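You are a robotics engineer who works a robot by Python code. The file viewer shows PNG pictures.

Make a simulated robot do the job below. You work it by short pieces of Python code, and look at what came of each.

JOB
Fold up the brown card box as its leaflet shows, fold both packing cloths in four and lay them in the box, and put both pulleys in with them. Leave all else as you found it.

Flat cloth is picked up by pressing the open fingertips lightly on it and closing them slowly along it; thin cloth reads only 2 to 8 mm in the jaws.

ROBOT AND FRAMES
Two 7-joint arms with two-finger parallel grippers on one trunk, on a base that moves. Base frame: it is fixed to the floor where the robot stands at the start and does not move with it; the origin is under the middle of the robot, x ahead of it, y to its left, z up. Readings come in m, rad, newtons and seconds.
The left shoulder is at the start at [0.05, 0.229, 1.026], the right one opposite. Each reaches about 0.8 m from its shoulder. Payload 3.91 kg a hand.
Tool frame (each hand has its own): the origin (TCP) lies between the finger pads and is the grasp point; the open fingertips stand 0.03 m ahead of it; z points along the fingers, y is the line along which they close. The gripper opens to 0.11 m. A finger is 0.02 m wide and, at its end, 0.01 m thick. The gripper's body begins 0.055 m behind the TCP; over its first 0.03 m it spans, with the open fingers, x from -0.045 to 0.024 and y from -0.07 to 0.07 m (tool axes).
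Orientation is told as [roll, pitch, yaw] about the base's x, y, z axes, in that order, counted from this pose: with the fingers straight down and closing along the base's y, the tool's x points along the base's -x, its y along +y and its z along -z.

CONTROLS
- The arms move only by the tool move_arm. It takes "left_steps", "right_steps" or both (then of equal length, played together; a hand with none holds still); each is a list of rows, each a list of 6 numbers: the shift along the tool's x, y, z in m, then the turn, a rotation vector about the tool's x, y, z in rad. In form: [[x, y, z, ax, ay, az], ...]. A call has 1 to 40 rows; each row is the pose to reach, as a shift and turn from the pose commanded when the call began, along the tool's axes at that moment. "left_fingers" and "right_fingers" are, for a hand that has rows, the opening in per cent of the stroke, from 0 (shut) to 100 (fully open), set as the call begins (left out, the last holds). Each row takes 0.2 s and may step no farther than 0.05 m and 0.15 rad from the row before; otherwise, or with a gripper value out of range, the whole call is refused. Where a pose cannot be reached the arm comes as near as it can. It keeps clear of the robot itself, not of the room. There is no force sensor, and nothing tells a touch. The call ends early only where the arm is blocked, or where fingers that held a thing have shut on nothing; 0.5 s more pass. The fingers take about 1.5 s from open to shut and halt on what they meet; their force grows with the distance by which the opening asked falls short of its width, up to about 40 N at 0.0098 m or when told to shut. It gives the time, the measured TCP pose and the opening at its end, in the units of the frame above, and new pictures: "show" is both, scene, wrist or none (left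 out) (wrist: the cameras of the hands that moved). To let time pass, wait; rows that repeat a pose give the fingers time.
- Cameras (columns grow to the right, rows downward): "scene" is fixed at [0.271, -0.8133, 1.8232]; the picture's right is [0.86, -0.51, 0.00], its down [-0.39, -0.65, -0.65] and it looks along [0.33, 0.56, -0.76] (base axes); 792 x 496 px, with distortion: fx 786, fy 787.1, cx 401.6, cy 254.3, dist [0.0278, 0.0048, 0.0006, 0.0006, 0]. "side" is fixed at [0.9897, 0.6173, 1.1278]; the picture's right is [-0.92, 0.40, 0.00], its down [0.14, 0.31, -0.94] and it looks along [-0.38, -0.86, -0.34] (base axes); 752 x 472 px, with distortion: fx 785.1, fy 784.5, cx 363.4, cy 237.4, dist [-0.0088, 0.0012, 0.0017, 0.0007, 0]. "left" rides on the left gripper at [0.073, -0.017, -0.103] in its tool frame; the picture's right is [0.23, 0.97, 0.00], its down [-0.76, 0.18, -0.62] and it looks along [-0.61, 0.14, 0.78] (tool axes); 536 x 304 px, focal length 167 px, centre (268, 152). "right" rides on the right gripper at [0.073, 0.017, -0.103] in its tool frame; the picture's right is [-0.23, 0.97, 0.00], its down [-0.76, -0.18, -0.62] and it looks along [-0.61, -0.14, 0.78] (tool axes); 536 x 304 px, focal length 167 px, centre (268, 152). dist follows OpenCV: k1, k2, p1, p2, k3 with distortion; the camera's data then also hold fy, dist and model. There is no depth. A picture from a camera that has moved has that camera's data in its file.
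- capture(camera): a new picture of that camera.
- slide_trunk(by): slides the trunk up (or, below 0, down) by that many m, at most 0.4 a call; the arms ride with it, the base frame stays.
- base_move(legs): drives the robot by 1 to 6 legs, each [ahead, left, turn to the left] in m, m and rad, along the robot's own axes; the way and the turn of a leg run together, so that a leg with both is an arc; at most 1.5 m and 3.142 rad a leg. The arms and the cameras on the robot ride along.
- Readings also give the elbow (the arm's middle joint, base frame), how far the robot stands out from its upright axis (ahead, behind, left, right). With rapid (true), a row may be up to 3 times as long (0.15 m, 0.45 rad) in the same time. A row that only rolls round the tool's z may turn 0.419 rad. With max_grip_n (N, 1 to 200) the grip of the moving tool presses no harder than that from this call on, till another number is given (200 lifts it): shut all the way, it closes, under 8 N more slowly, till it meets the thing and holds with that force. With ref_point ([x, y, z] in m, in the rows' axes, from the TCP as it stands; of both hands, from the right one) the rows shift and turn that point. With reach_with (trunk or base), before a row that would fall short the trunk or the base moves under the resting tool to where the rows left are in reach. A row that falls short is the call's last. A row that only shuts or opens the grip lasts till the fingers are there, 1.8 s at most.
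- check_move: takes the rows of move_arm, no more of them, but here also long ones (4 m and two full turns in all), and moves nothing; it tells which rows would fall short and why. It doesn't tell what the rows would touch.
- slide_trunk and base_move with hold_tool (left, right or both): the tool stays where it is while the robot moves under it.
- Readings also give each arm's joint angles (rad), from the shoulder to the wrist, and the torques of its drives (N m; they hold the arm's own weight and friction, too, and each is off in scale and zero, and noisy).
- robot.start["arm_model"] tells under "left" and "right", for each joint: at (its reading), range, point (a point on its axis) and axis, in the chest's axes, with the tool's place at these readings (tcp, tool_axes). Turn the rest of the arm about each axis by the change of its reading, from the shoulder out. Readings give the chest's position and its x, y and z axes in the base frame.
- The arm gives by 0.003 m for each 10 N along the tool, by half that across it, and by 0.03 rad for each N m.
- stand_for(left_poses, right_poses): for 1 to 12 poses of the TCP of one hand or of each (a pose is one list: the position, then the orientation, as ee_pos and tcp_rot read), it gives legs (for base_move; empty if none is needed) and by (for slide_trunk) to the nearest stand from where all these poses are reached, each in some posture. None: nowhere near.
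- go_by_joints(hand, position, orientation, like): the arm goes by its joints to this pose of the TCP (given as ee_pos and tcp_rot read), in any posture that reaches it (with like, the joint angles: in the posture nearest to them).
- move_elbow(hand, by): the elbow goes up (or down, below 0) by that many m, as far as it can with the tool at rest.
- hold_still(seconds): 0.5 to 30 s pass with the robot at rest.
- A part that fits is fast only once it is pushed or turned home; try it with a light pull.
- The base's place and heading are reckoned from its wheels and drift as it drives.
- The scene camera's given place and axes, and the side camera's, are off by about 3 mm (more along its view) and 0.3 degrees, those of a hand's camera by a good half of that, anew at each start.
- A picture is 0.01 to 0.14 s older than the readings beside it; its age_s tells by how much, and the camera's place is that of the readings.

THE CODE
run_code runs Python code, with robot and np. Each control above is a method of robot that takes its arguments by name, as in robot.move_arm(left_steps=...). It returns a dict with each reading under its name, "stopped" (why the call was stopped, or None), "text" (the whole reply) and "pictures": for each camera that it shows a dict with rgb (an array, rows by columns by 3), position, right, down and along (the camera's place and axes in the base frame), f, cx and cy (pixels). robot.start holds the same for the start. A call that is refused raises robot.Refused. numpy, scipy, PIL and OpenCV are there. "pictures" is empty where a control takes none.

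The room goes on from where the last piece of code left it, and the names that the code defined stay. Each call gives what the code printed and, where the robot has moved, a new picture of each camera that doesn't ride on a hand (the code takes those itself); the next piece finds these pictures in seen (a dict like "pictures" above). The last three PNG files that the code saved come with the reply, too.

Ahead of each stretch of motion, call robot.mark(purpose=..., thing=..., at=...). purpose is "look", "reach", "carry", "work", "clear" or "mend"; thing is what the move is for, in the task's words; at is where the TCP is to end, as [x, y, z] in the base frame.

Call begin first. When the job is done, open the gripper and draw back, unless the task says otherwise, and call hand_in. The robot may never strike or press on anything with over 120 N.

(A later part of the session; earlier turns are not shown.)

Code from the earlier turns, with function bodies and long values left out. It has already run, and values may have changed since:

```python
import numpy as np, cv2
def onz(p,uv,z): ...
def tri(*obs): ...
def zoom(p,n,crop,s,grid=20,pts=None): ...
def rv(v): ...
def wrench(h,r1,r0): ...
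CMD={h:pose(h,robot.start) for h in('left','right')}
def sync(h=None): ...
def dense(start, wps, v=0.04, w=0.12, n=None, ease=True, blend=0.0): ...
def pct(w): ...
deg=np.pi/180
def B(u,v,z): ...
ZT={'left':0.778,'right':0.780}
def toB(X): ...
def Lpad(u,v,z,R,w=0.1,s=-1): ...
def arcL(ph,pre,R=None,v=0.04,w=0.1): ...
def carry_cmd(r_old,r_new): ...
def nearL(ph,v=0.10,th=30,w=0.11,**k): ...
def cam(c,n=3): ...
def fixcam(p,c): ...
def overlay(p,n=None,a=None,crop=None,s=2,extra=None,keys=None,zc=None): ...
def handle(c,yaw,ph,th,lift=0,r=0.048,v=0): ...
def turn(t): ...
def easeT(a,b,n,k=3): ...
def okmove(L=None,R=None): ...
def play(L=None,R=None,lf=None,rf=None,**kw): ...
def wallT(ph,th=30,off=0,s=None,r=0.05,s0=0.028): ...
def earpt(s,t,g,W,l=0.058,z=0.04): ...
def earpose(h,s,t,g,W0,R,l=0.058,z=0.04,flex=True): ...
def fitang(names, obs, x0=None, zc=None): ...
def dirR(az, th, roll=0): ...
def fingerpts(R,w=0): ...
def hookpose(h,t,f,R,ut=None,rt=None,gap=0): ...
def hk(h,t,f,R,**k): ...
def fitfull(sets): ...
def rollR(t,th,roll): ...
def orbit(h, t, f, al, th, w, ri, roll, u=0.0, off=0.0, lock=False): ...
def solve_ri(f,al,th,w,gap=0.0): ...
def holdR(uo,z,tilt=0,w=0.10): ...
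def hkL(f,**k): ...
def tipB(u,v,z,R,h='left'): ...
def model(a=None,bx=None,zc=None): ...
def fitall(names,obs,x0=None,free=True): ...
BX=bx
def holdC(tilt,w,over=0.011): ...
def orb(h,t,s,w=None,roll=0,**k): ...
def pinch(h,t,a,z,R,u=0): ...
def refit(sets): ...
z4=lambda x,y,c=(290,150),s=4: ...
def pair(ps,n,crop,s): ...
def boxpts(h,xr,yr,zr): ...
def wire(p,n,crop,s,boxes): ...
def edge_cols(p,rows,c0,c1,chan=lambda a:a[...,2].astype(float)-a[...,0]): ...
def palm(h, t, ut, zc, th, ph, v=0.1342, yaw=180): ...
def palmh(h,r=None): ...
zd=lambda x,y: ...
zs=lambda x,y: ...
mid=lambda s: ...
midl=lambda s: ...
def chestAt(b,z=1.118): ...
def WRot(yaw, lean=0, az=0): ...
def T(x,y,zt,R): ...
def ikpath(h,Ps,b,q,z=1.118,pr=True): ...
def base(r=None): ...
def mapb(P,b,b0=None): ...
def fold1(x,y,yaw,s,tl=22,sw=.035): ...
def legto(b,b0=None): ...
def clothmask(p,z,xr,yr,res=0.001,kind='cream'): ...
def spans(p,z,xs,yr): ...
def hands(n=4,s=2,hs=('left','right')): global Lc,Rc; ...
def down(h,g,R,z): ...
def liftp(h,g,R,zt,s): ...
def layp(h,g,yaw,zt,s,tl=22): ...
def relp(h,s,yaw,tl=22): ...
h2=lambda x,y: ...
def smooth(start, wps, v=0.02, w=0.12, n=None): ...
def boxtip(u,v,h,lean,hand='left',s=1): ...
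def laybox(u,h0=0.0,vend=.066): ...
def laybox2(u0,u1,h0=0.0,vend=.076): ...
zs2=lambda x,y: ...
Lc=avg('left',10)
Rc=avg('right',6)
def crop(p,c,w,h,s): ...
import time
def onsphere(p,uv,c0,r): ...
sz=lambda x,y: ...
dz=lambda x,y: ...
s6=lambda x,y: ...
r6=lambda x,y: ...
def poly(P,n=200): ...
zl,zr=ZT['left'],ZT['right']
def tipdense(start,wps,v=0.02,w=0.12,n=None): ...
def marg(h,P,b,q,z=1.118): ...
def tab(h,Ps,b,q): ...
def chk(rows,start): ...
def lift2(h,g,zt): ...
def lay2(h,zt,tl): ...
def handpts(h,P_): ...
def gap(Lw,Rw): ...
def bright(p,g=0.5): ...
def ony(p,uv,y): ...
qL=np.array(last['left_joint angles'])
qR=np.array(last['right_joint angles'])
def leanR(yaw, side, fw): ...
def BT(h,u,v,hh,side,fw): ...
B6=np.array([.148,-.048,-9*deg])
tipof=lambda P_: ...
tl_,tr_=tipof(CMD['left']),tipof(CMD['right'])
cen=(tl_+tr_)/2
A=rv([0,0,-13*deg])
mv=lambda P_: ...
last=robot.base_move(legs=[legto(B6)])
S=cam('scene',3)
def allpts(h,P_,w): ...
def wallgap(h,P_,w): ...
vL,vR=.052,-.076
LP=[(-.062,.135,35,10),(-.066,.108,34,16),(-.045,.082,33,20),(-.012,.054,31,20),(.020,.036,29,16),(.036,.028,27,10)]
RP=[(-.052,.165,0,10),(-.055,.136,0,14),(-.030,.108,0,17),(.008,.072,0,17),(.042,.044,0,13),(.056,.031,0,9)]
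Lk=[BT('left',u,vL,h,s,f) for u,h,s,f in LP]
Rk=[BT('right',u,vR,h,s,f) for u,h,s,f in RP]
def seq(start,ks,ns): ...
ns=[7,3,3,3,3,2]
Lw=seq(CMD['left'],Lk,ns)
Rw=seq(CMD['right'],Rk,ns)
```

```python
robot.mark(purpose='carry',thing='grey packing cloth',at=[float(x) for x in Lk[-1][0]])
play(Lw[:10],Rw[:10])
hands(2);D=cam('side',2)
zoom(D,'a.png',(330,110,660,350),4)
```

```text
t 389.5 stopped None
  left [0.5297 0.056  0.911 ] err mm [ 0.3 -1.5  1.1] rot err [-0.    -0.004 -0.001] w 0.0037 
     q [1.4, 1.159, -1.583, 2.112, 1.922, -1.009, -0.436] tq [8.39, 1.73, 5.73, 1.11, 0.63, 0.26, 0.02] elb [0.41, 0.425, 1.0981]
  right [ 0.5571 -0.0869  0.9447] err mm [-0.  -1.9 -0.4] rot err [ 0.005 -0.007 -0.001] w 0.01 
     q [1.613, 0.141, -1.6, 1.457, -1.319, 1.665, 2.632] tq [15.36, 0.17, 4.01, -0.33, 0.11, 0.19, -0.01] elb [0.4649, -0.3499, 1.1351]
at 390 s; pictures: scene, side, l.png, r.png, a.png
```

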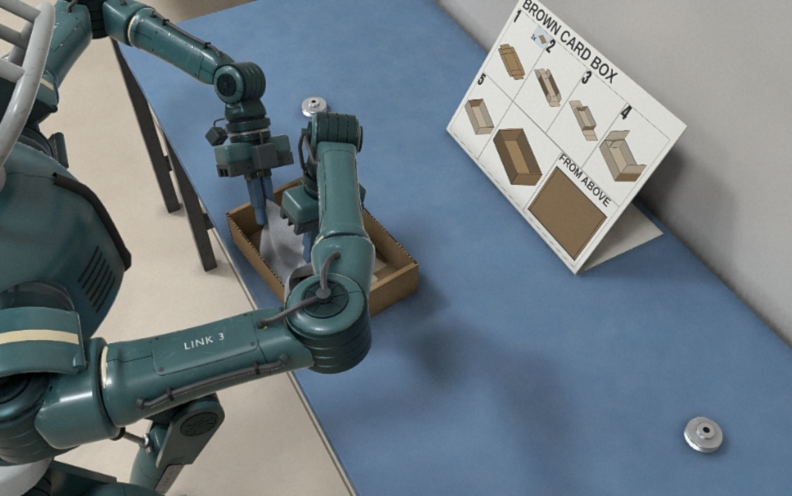

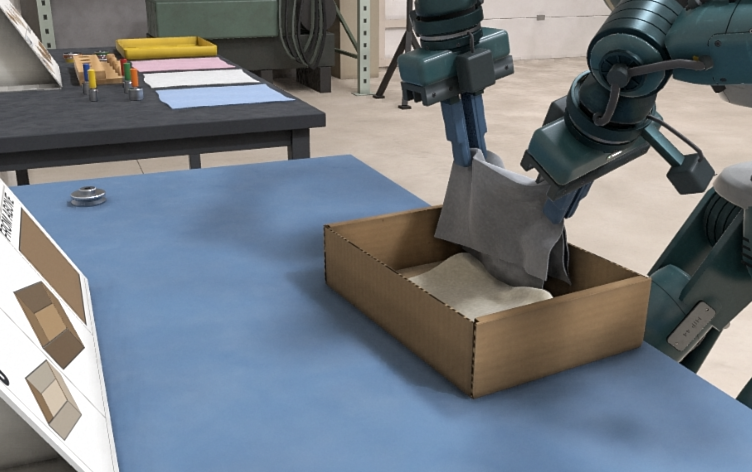

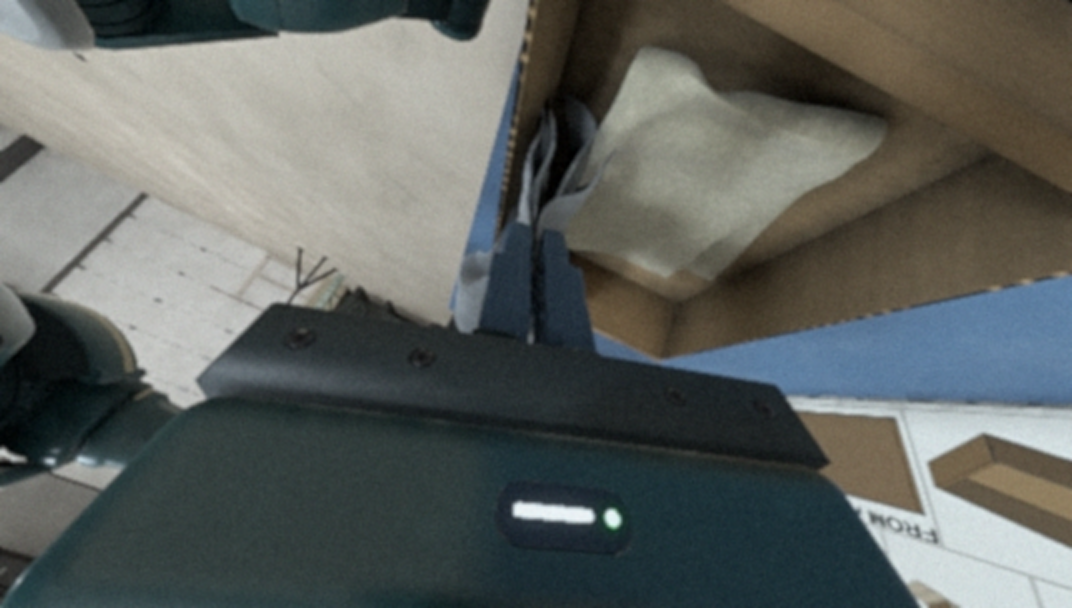

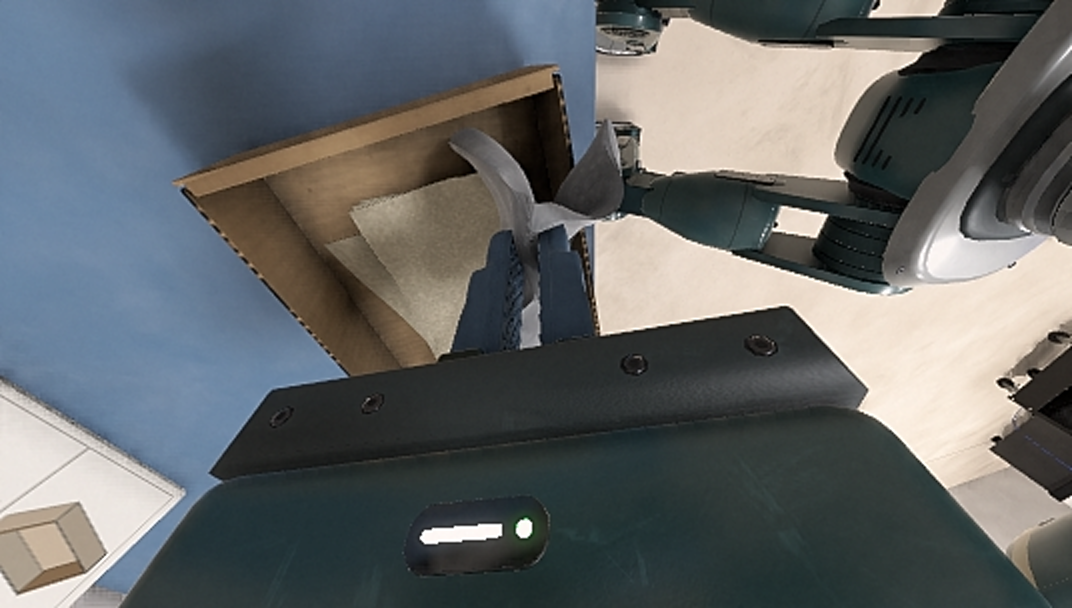

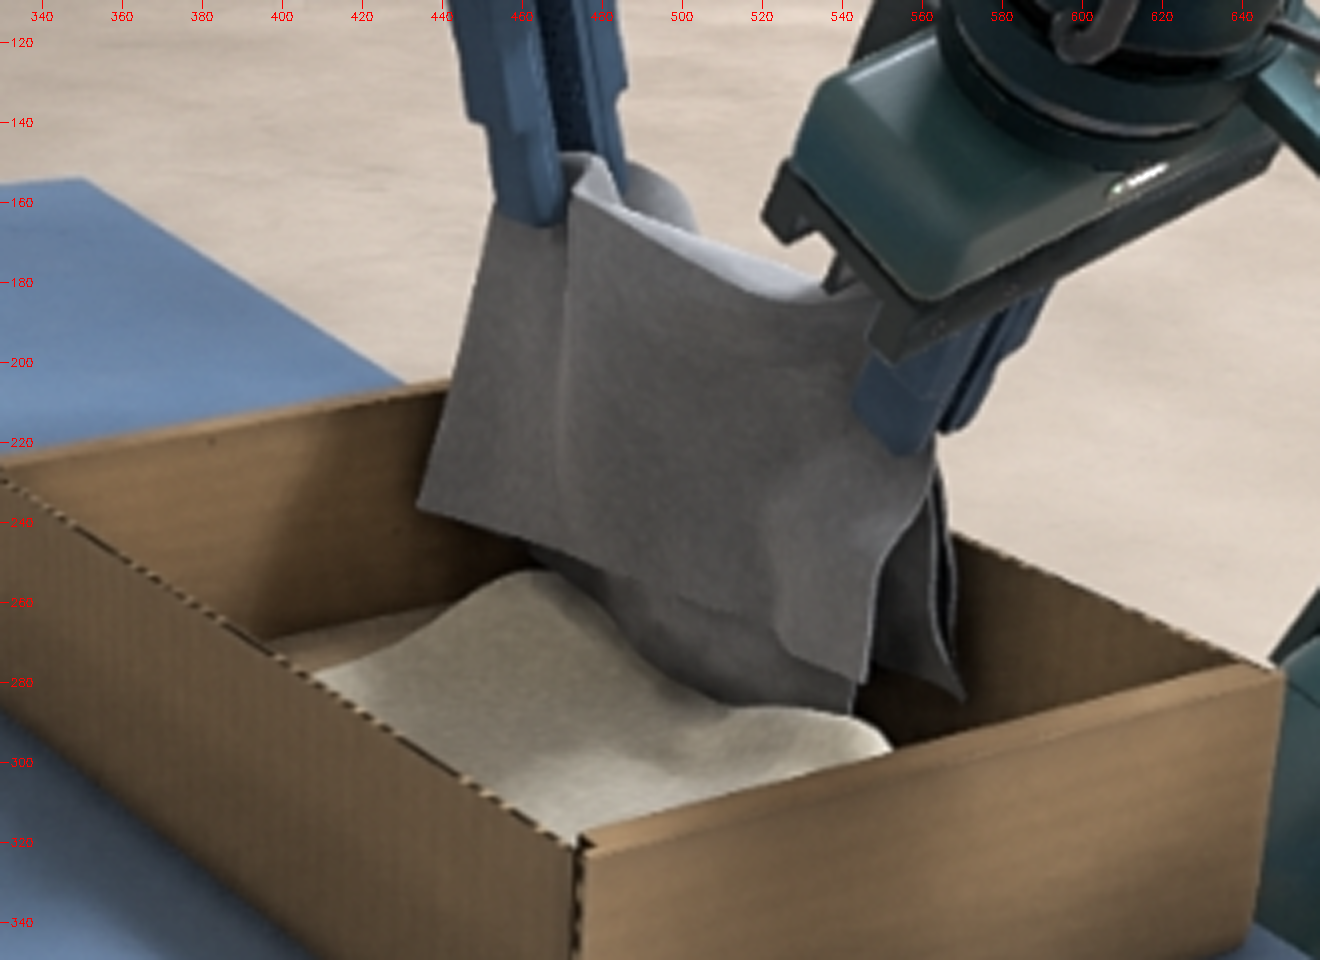

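```python
play(Lw[10:],Rw[10:])
hands(3);D=cam('side',3);S=cam('scene',2)
zoom(D,'a.png',(310,150,660,380),4)
```

```text
t 392.6 stopped None
  left [0.6283 0.0639 0.8339] err mm [-0.6 -1.8  1.6] rot err [-0.    -0.    -0.005] w 0.0037 
     q [1.37, 0.923, -1.681, 1.688, 1.852, -1.016, -0.656] tq [10.81, 1.73, 6.09, 0.98, 0.34, 0.25, -0.01] elb [0.4619, 0.3751, 1.079]
  right [ 0.6651 -0.0739  0.8409] err mm [ 0.3 -1.1  0.3] rot err [ 0.    -0.002  0.001] w 0.01 
     q [1.449, -0.138, -1.717, 0.782, -1.47, 1.517, 2.225] tq [17.32, -0.99, 2.77, -0.01, 0.07, 0.19, -0.01] elb [0.4698, -0.2641, 1.081]
at 393 s; pictures: scene, side, l.png, r.png, a.png
```

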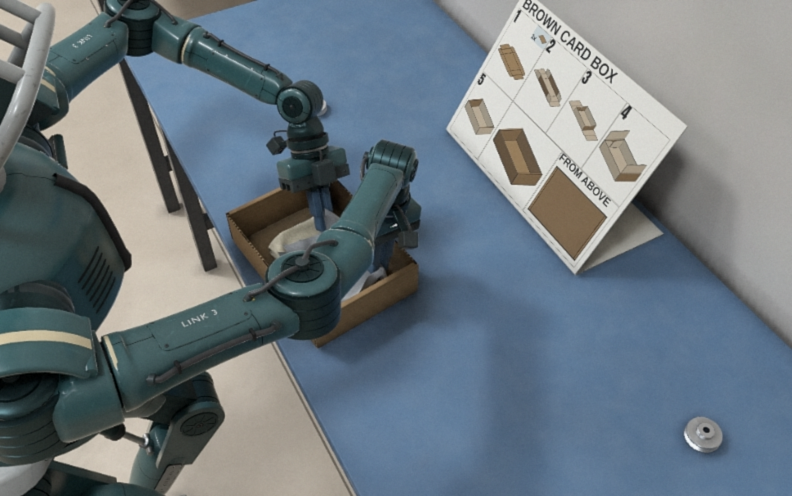

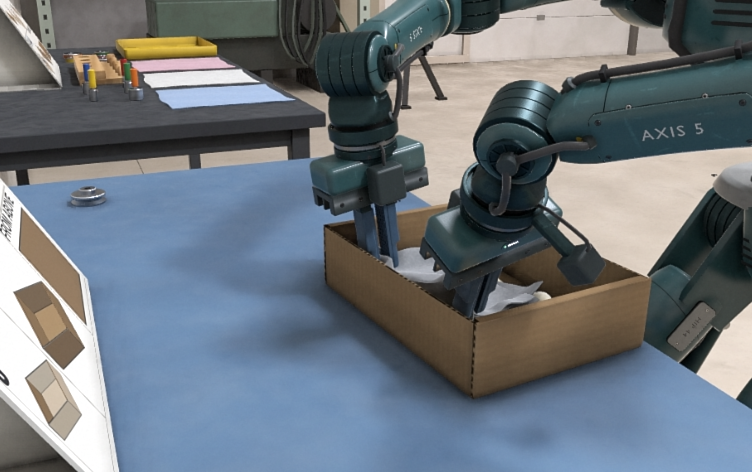

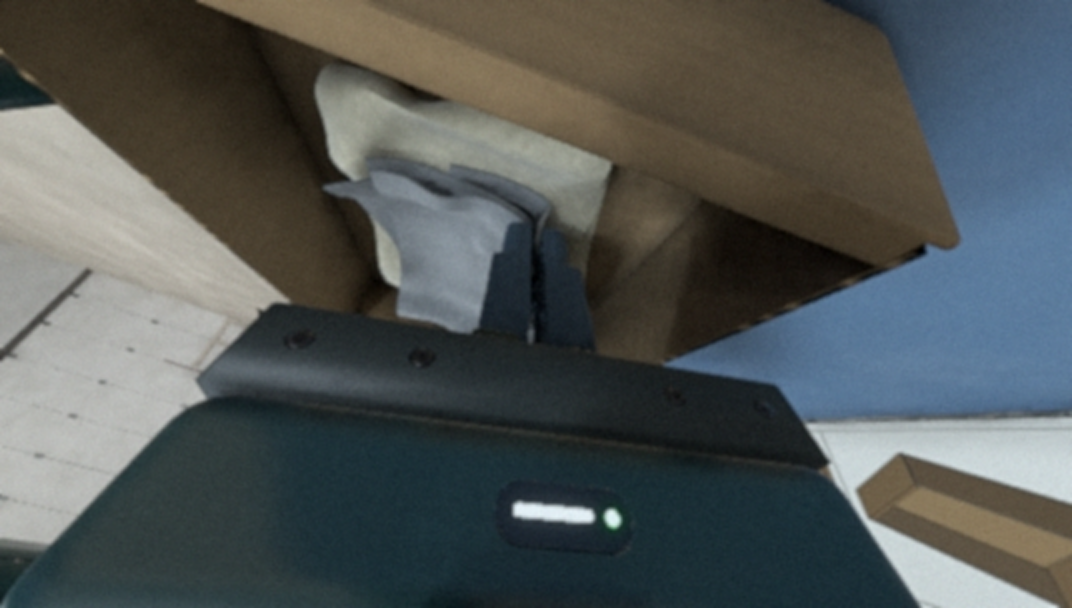

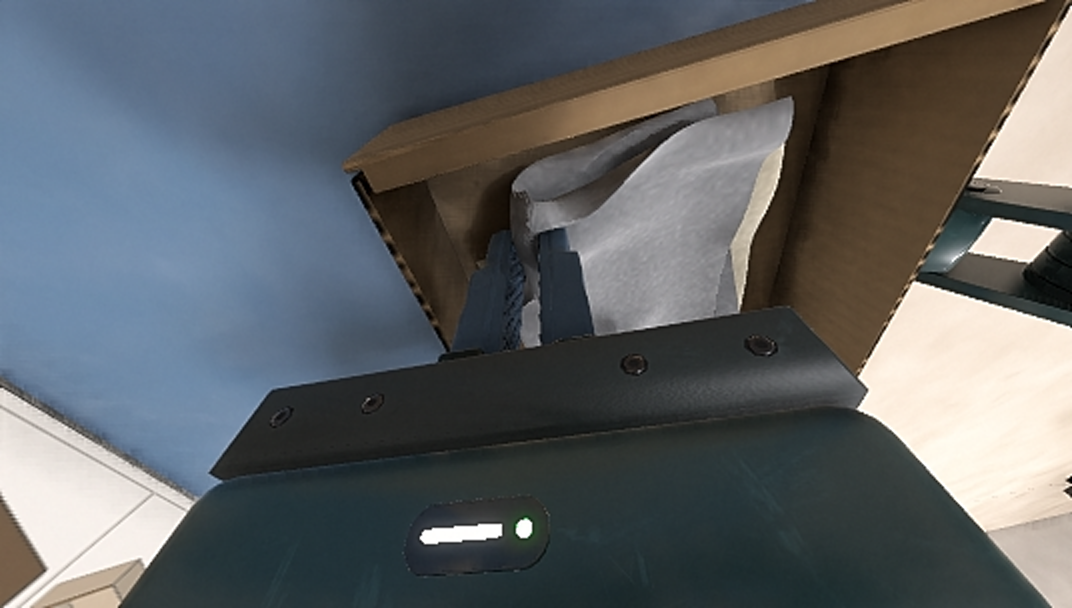

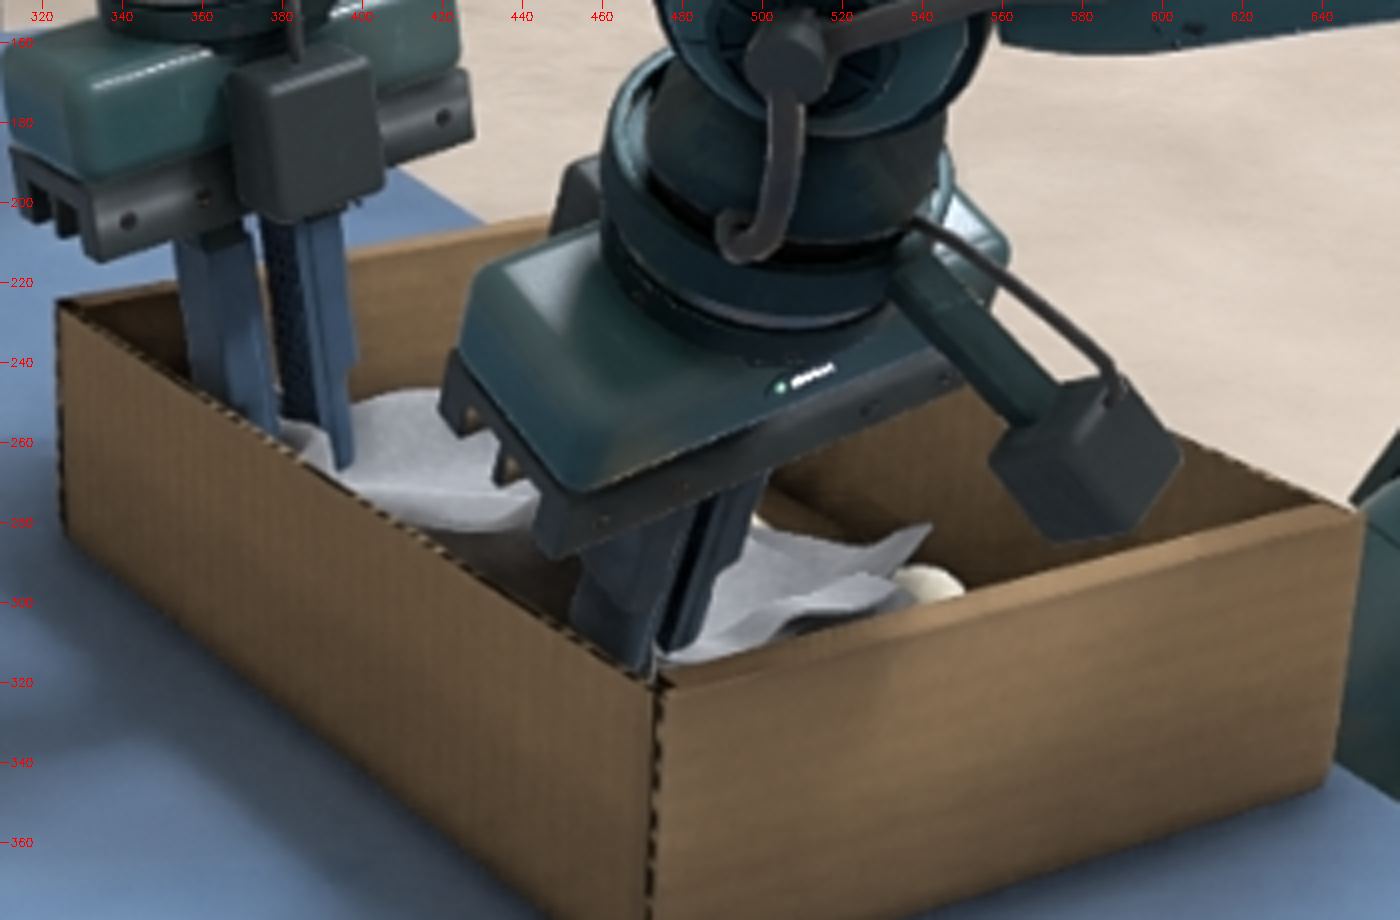

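```python
Lk2=[BT('left',.037,vL,.029,27,9),BT('left',.048,vL+.002,.034,25,3),BT('left',.056,vL+.008,.052,23,0),BT('left',.058,vL+.02,.09,20,0)]
Rk2=[BT('right',.054,vR,.033,0,7),BT('right',.056,vR,.042,0,4),BT('right',.059,vR,.06,0,2),BT('right',.056,vR-.005,.095,0,0)]
print([wallgap('left',P_,.022) for P_ in Lk2],[wallgap('right',P_,.022) for P_ in Rk2])
Lw=seq(CMD['left'],Lk2,[3,2,2,2]);Rw=seq(CMD['right'],Rk2,[3,2,2,2])
robot.mark(purpose='clear',thing='grey packing cloth',at=[float(x) for x in Lk2[-1][0]])
play(Lw,Rw,pct(0.022),pct(0.022))
hands(2)
```

```text
[0.015, 0.016, 0.011, 0.022] [0.008, 0.008, 0.013, 0.03]
t 394.9 stopped None
  left [0.6443 0.0827 0.897 ] err mm [ 0.1 -1.5  0.8] rot err [ 0.    -0.003  0.001] w 0.0218 
     q [1.529, 0.969, -1.662, 1.808, 1.684, -1.143, -0.511] tq [10.58, -0.08, 6.4, 0.25, 0.32, 0.33, -0.08] elb [0.456, 0.3859, 1.1122]
  right [ 0.6609 -0.079   0.9053] err mm [ 0.2 -0.7  0.3] rot err [0.002 0.003 0.001] w 0.0222 
     q [1.583, 0.012, -1.684, 1.117, -1.506, 1.475, 2.409] tq [16.69, -0.05, 3.66, 0.11, -0.06, -0.14, -0.02] elb [0.472, -0.311, 1.123]
at 395 s; pictures: scene, side, l.png, r.png
```

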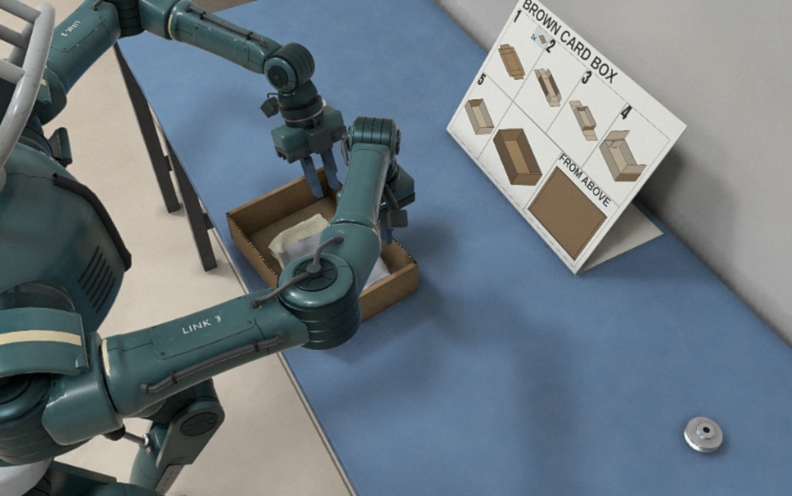

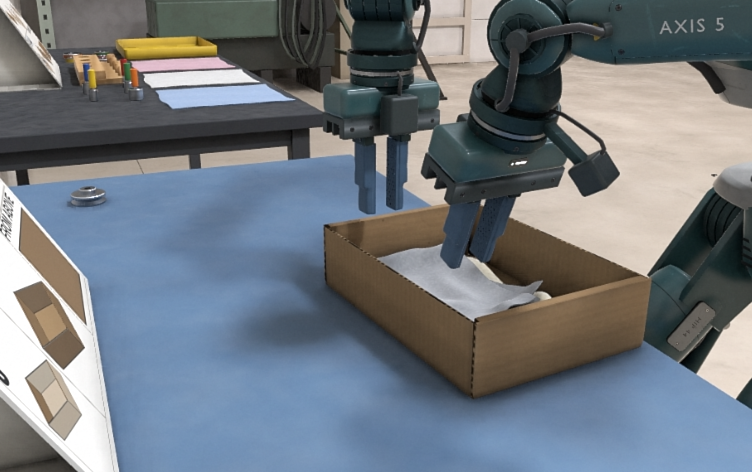

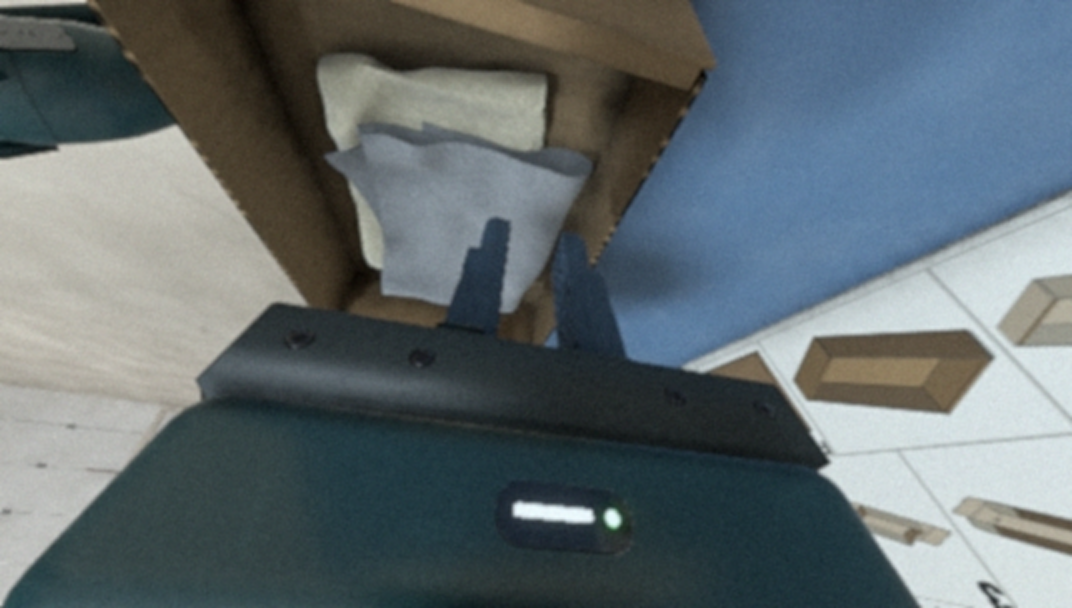

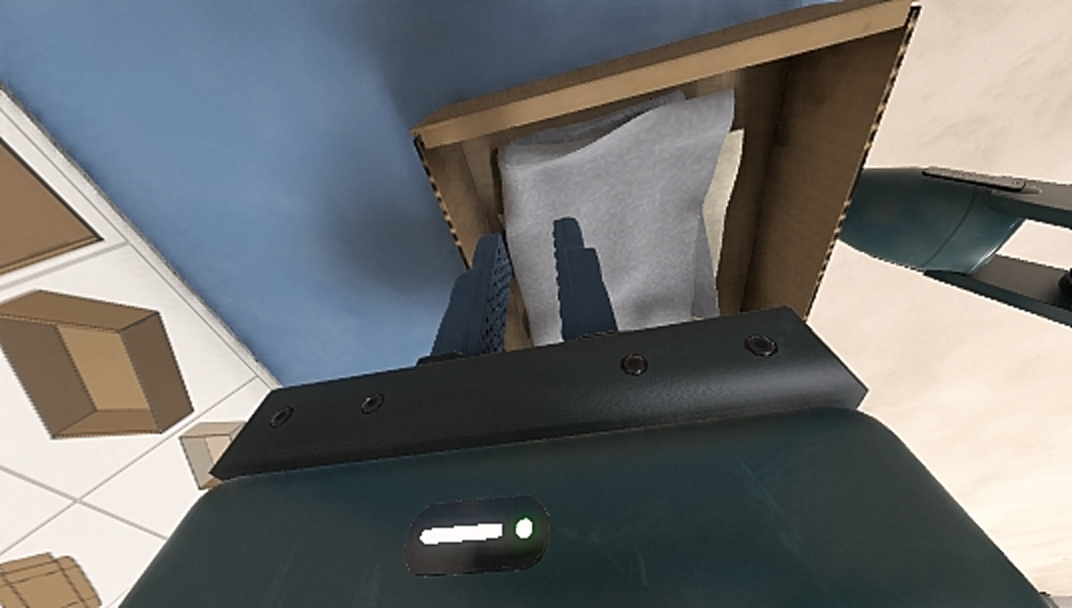

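```python
robot.mark(purpose='reach',thing='left pulley',at=[0.768,0.368,0.815])
Lw=smooth(CMD['left'],[(np.array([0.68,0.17,0.925]),WRot(276,12,96)),(np.array([0.762,0.362,0.885]),WRot(276))],0.035,0.12,n=12)
Rw=smooth(CMD['right'],[(np.array([0.66,-0.17,0.94]),WRot(112)),(np.array([0.65,-0.38,0.95]),WRot(160,10,160))],0.035,0.13,n=12)
print(chk(Lw,CMD['left']),chk(Rw,CMD['right']))
play(Lw,Rw,pct(0.08),pct(0.08))
hands(6);S=cam('scene',6)
zoom(Lc,'a.png',(215,50,325,150),9);zoom(S,'b.png',(215,155,430,355),5)
```

```text
(np.float64(0.029928971025656333), np.float64(0.04416667469233986)) (np.float64(0.03141914358604267), np.float64(0.11677615625691957))
t 397.7 stopped None
  left [0.7622 0.3608 0.8857] err mm [ 0.2 -1.2  0.7] rot err [-0.004 -0.    -0.003] w 0.0799 
     q [1.564, 0.929, -1.749, 0.902, 1.686, -1.422, -1.354] tq [12.78, 0.37, 4.39, 0.0, -0.04, 0.07, 0.04] elb [0.4649, 0.3762, 1.1172]
  right [ 0.6496 -0.3813  0.9491] err mm [-0.4 -1.3 -0.9] rot err [ 0.001 -0.002 -0.003] w 0.0803 
     q [1.682, 0.799, -1.691, 1.546, -1.635, 1.429, 0.956] tq [15.33, -0.66, 4.2, -0.15, -0.21, -0.21, -0.02] elb [0.3579, -0.521, 1.146]
at 398 s; pictures: scene, side, r.png, a.png, b.png
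```

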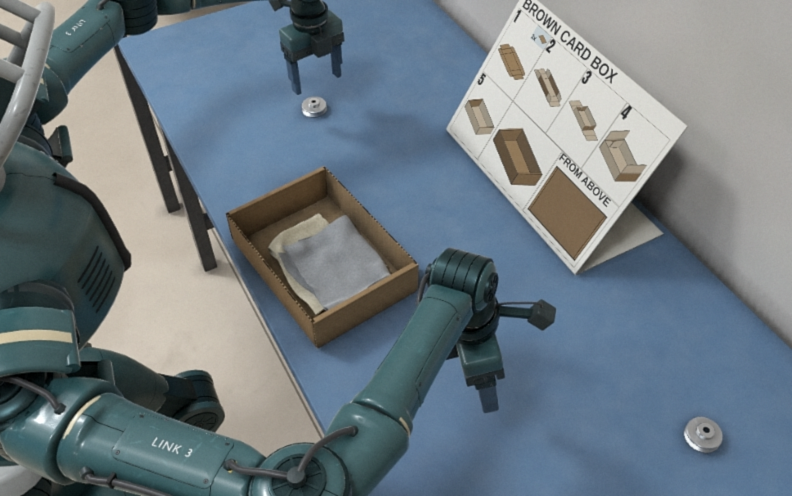

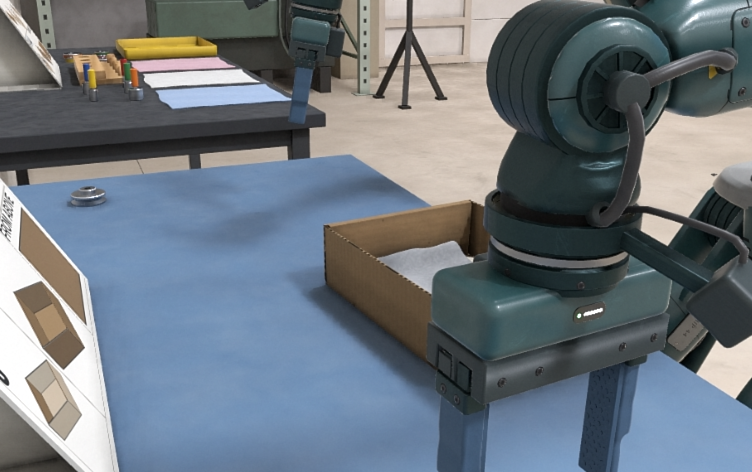

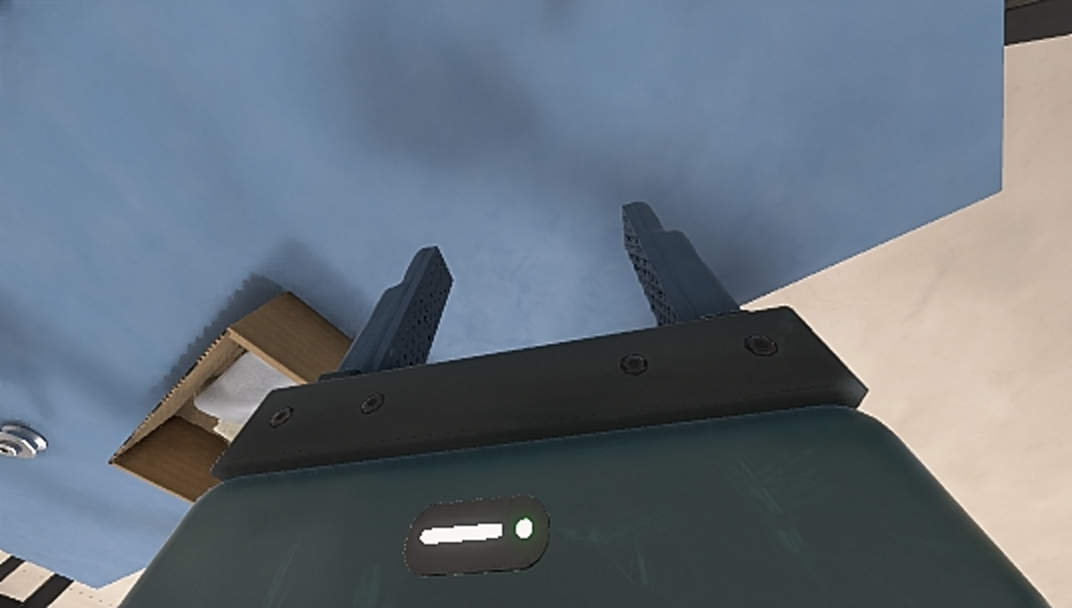

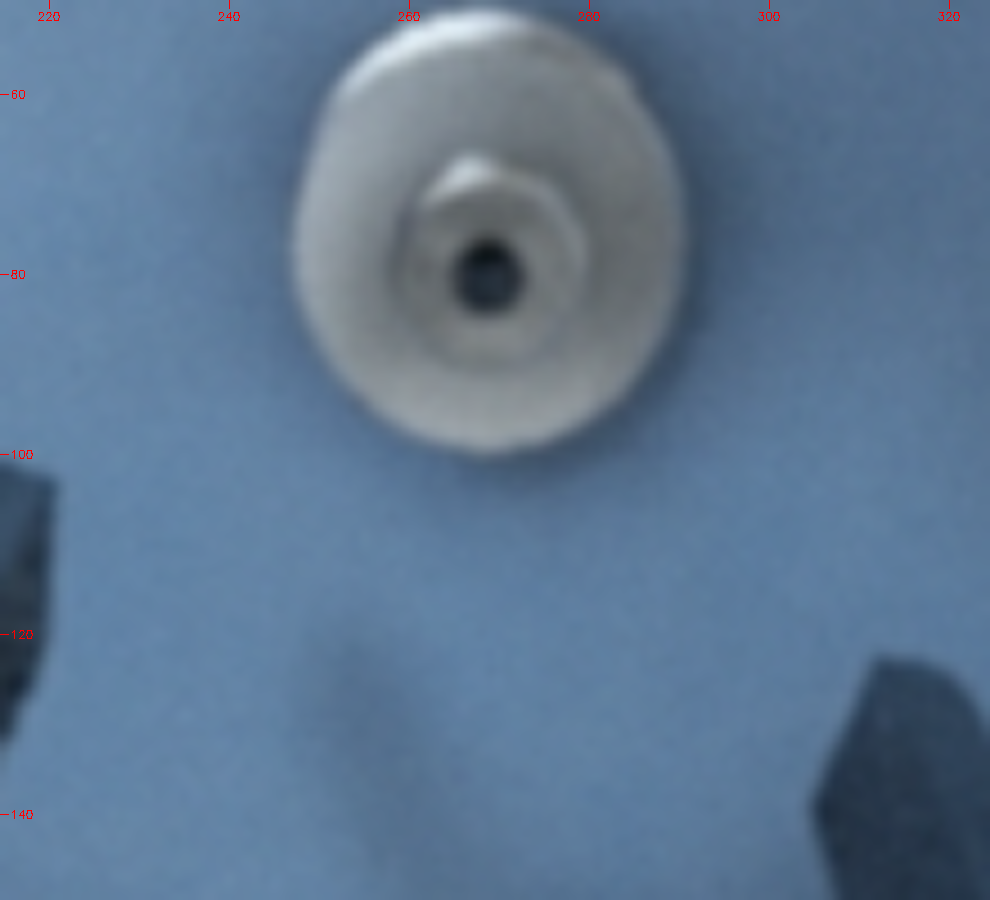

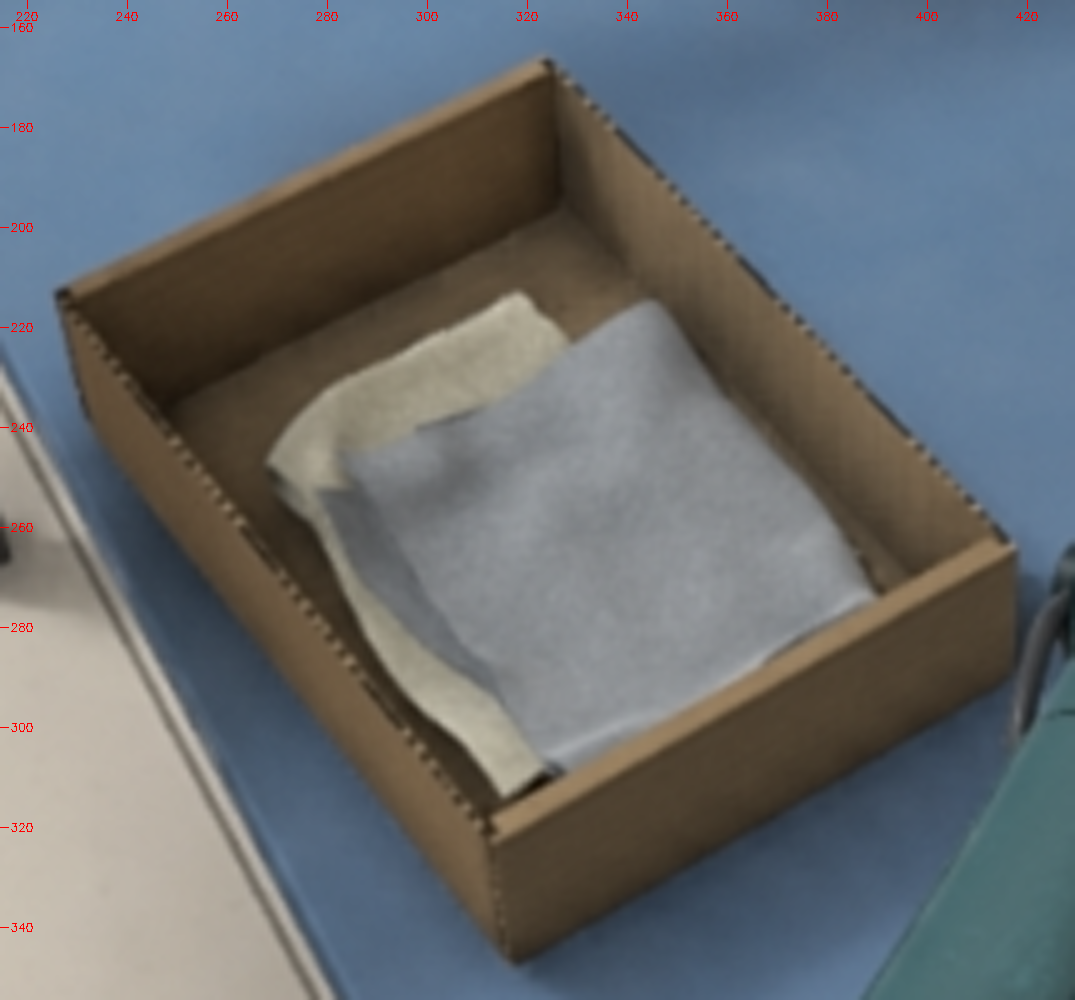

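```python
for z in(.800,.803,.806): print(z,onz(Lc,(268.8,80.3),z).round(4))
for z in(.792,.795): 
    a,b=onz(Lc,(247.3,77),z),onz(Lc,(290.6,75),z);print(z,((a+b)/2).round(4),np.linalg.norm(a-b).round(4),onz(Lc,(269,99.8),z).round(4))
print(tri((Lc,(268.8,80.3)),(S,(314,101.5))))
D=cam('side',6);zoom(D,'a.png',(55,175,120,215),14)
```

```text
0.8 [0.7583 0.3807 0.8   ]
0.803 [0.758  0.3815 0.803 ]
0.806 [0.7577 0.3823 0.806 ]
0.792 [0.7576 0.383  0.792 ] 0.0483 [0.7667 0.3573 0.792 ]
0.795 [0.7573 0.3837 0.795 ] 0.0476 [0.7663 0.3584 0.795 ]
(array([0.76782591, 0.37643954, 0.79475839]), [0.009392812836488245, 0.009392812836488242])
at 398 s; pictures: a.png
```

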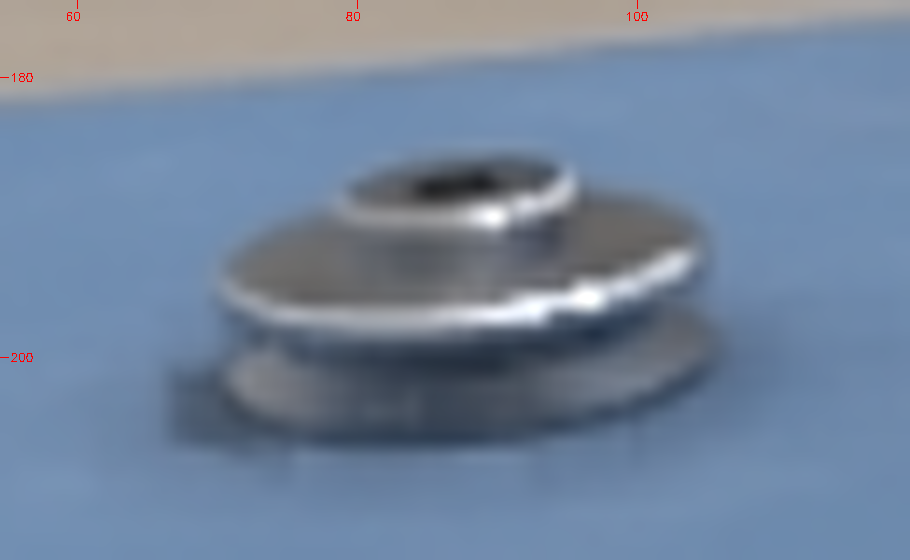

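```python
g=np.array([0.758,0.381]);R=WRot(276)
robot.mark(purpose='reach',thing='left pulley',at=[g[0],g[1],0.811])
play(smooth(CMD['left'],[(np.r_[g+[0,-.002],0.848],R),(np.r_[g,0.8108],R)],0.02,0.1,n=6),None,pct(0.068))
play([CMD['left']]*2,None,0,max_grip_n=20)
hands(2,hs=('left',))
```

```text
t 399.4 stopped None
  left [0.7586 0.3794 0.8114] err mm [ 0.6 -1.6  0.6] rot err [-0.004 -0.    -0.003] w 0.0681 
     q [1.391, 0.888, -1.716, 0.773, 1.702, -1.292, -1.447] tq [12.45, 1.77, 4.06, -0.08, -0.06, 0.05, 0.04] elb [0.4691, 0.3669, 1.0818]
t 400.9 stopped None
  left [0.7586 0.3793 0.8113] err mm [ 0.6 -1.7  0.5] rot err [-0.004 -0.    -0.003] w 0.0492 
     q [1.391, 0.888, -1.716, 0.775, 1.702, -1.29, -1.447] tq [12.78, 2.04, 3.66, -0.13, 0.06, 0.01, 0.01] elb [0.4691, 0.3669, 1.0818]
at 401 s; pictures: scene, side, l.png
```

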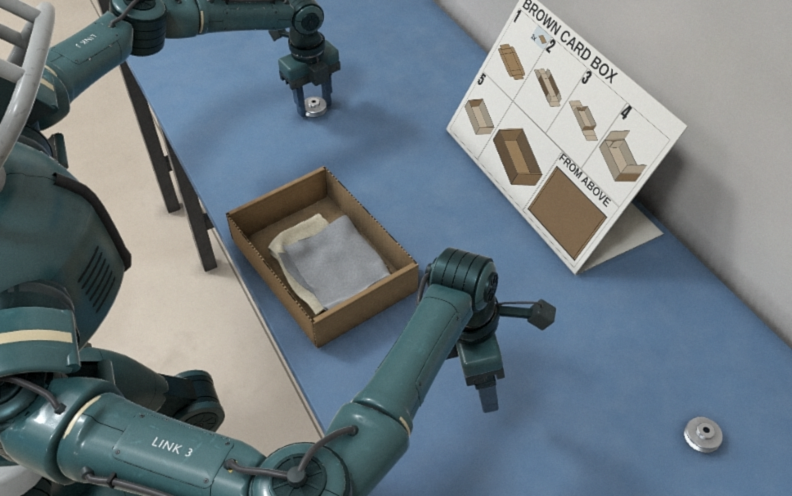

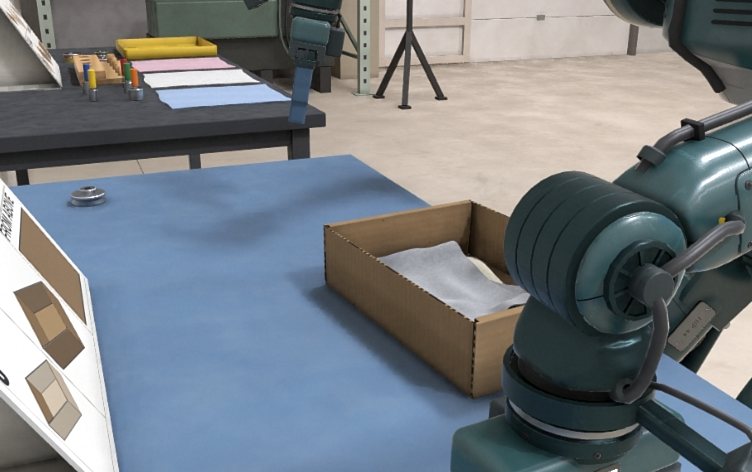

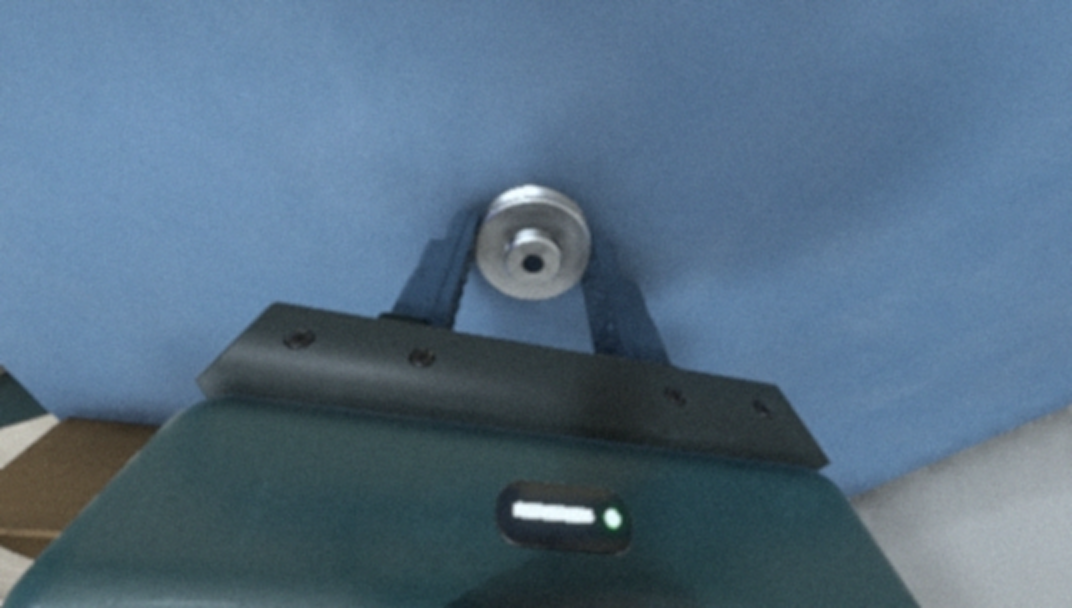

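```python
X=onz(Lc,h2(533,264),0.800);print('bore',X.round(4),(CMD['left'][1].T@(X-CMD['left'][0])).round(4))
t=np.array(B(.014,.016,0))[:2];R=WRot(276.5)
robot.mark(purpose='carry',thing='left pulley',at=[t[0],t[1],0.826])
Lw=smooth(CMD['left'],[(np.r_[g+[-.004,-.008],0.85],R),(np.array([0.70,0.24,0.915]),R),(np.r_[t+[.015,.04],0.915],R),(np.r_[t+[0,.002],0.87],R),(np.r_[t,0.845],R)],0.032,0.1)
print(len(Lw),[wallgap('left',P_,.05) for P_ in Lw])
play(Lw,None);r0=last
play([(np.r_[t,z],R) for z in(.836,.830,.827)],None);print(wrench('left',last,r0)[0])
hands(2,hs=('left',));D=cam('side',3);zoom(D,'a.png',(330,180,620,360),4)
```

```text
bore [0.7584 0.3807 0.8   ] [-0.0003  0.0003  0.0108]
19 [0.2, 0.2, 0.195, 0.182, 0.164, 0.14, 0.115, 0.091, 0.068, 0.048, 0.037, 0.037, 0.037, 0.039, 0.045, 0.042, 0.044, 0.038, 0.038]
t 405.1 stopped None
  left [0.6077 0.0117 0.8457] err mm [-0.3 -1.6  0.7] rot err [ 0.    -0.002 -0.004] w 0.0492 
     q [1.529, 0.599, -1.794, 1.763, 1.485, -1.335, -0.133] tq [12.57, 0.61, 6.07, 0.82, 0.01, -0.02, 0.02] elb [0.518, 0.29, 1.1072]
t 406.2 stopped None
  left [0.6073 0.0119 0.8281] err mm [-0.7 -1.4  1.1] rot err [ 0.    -0.002 -0.004] w 0.0492 
     q [1.494, 0.592, -1.806, 1.747, 1.456, -1.309, -0.134] tq [11.62, 0.26, 6.04, 0.99, 0.04, 0.03, 0.01] elb [0.5179, 0.2871, 1.0982]
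[-0.3 -1.  -1.7]
at 406 s; pictures: scene, side, l.png, a.png
```

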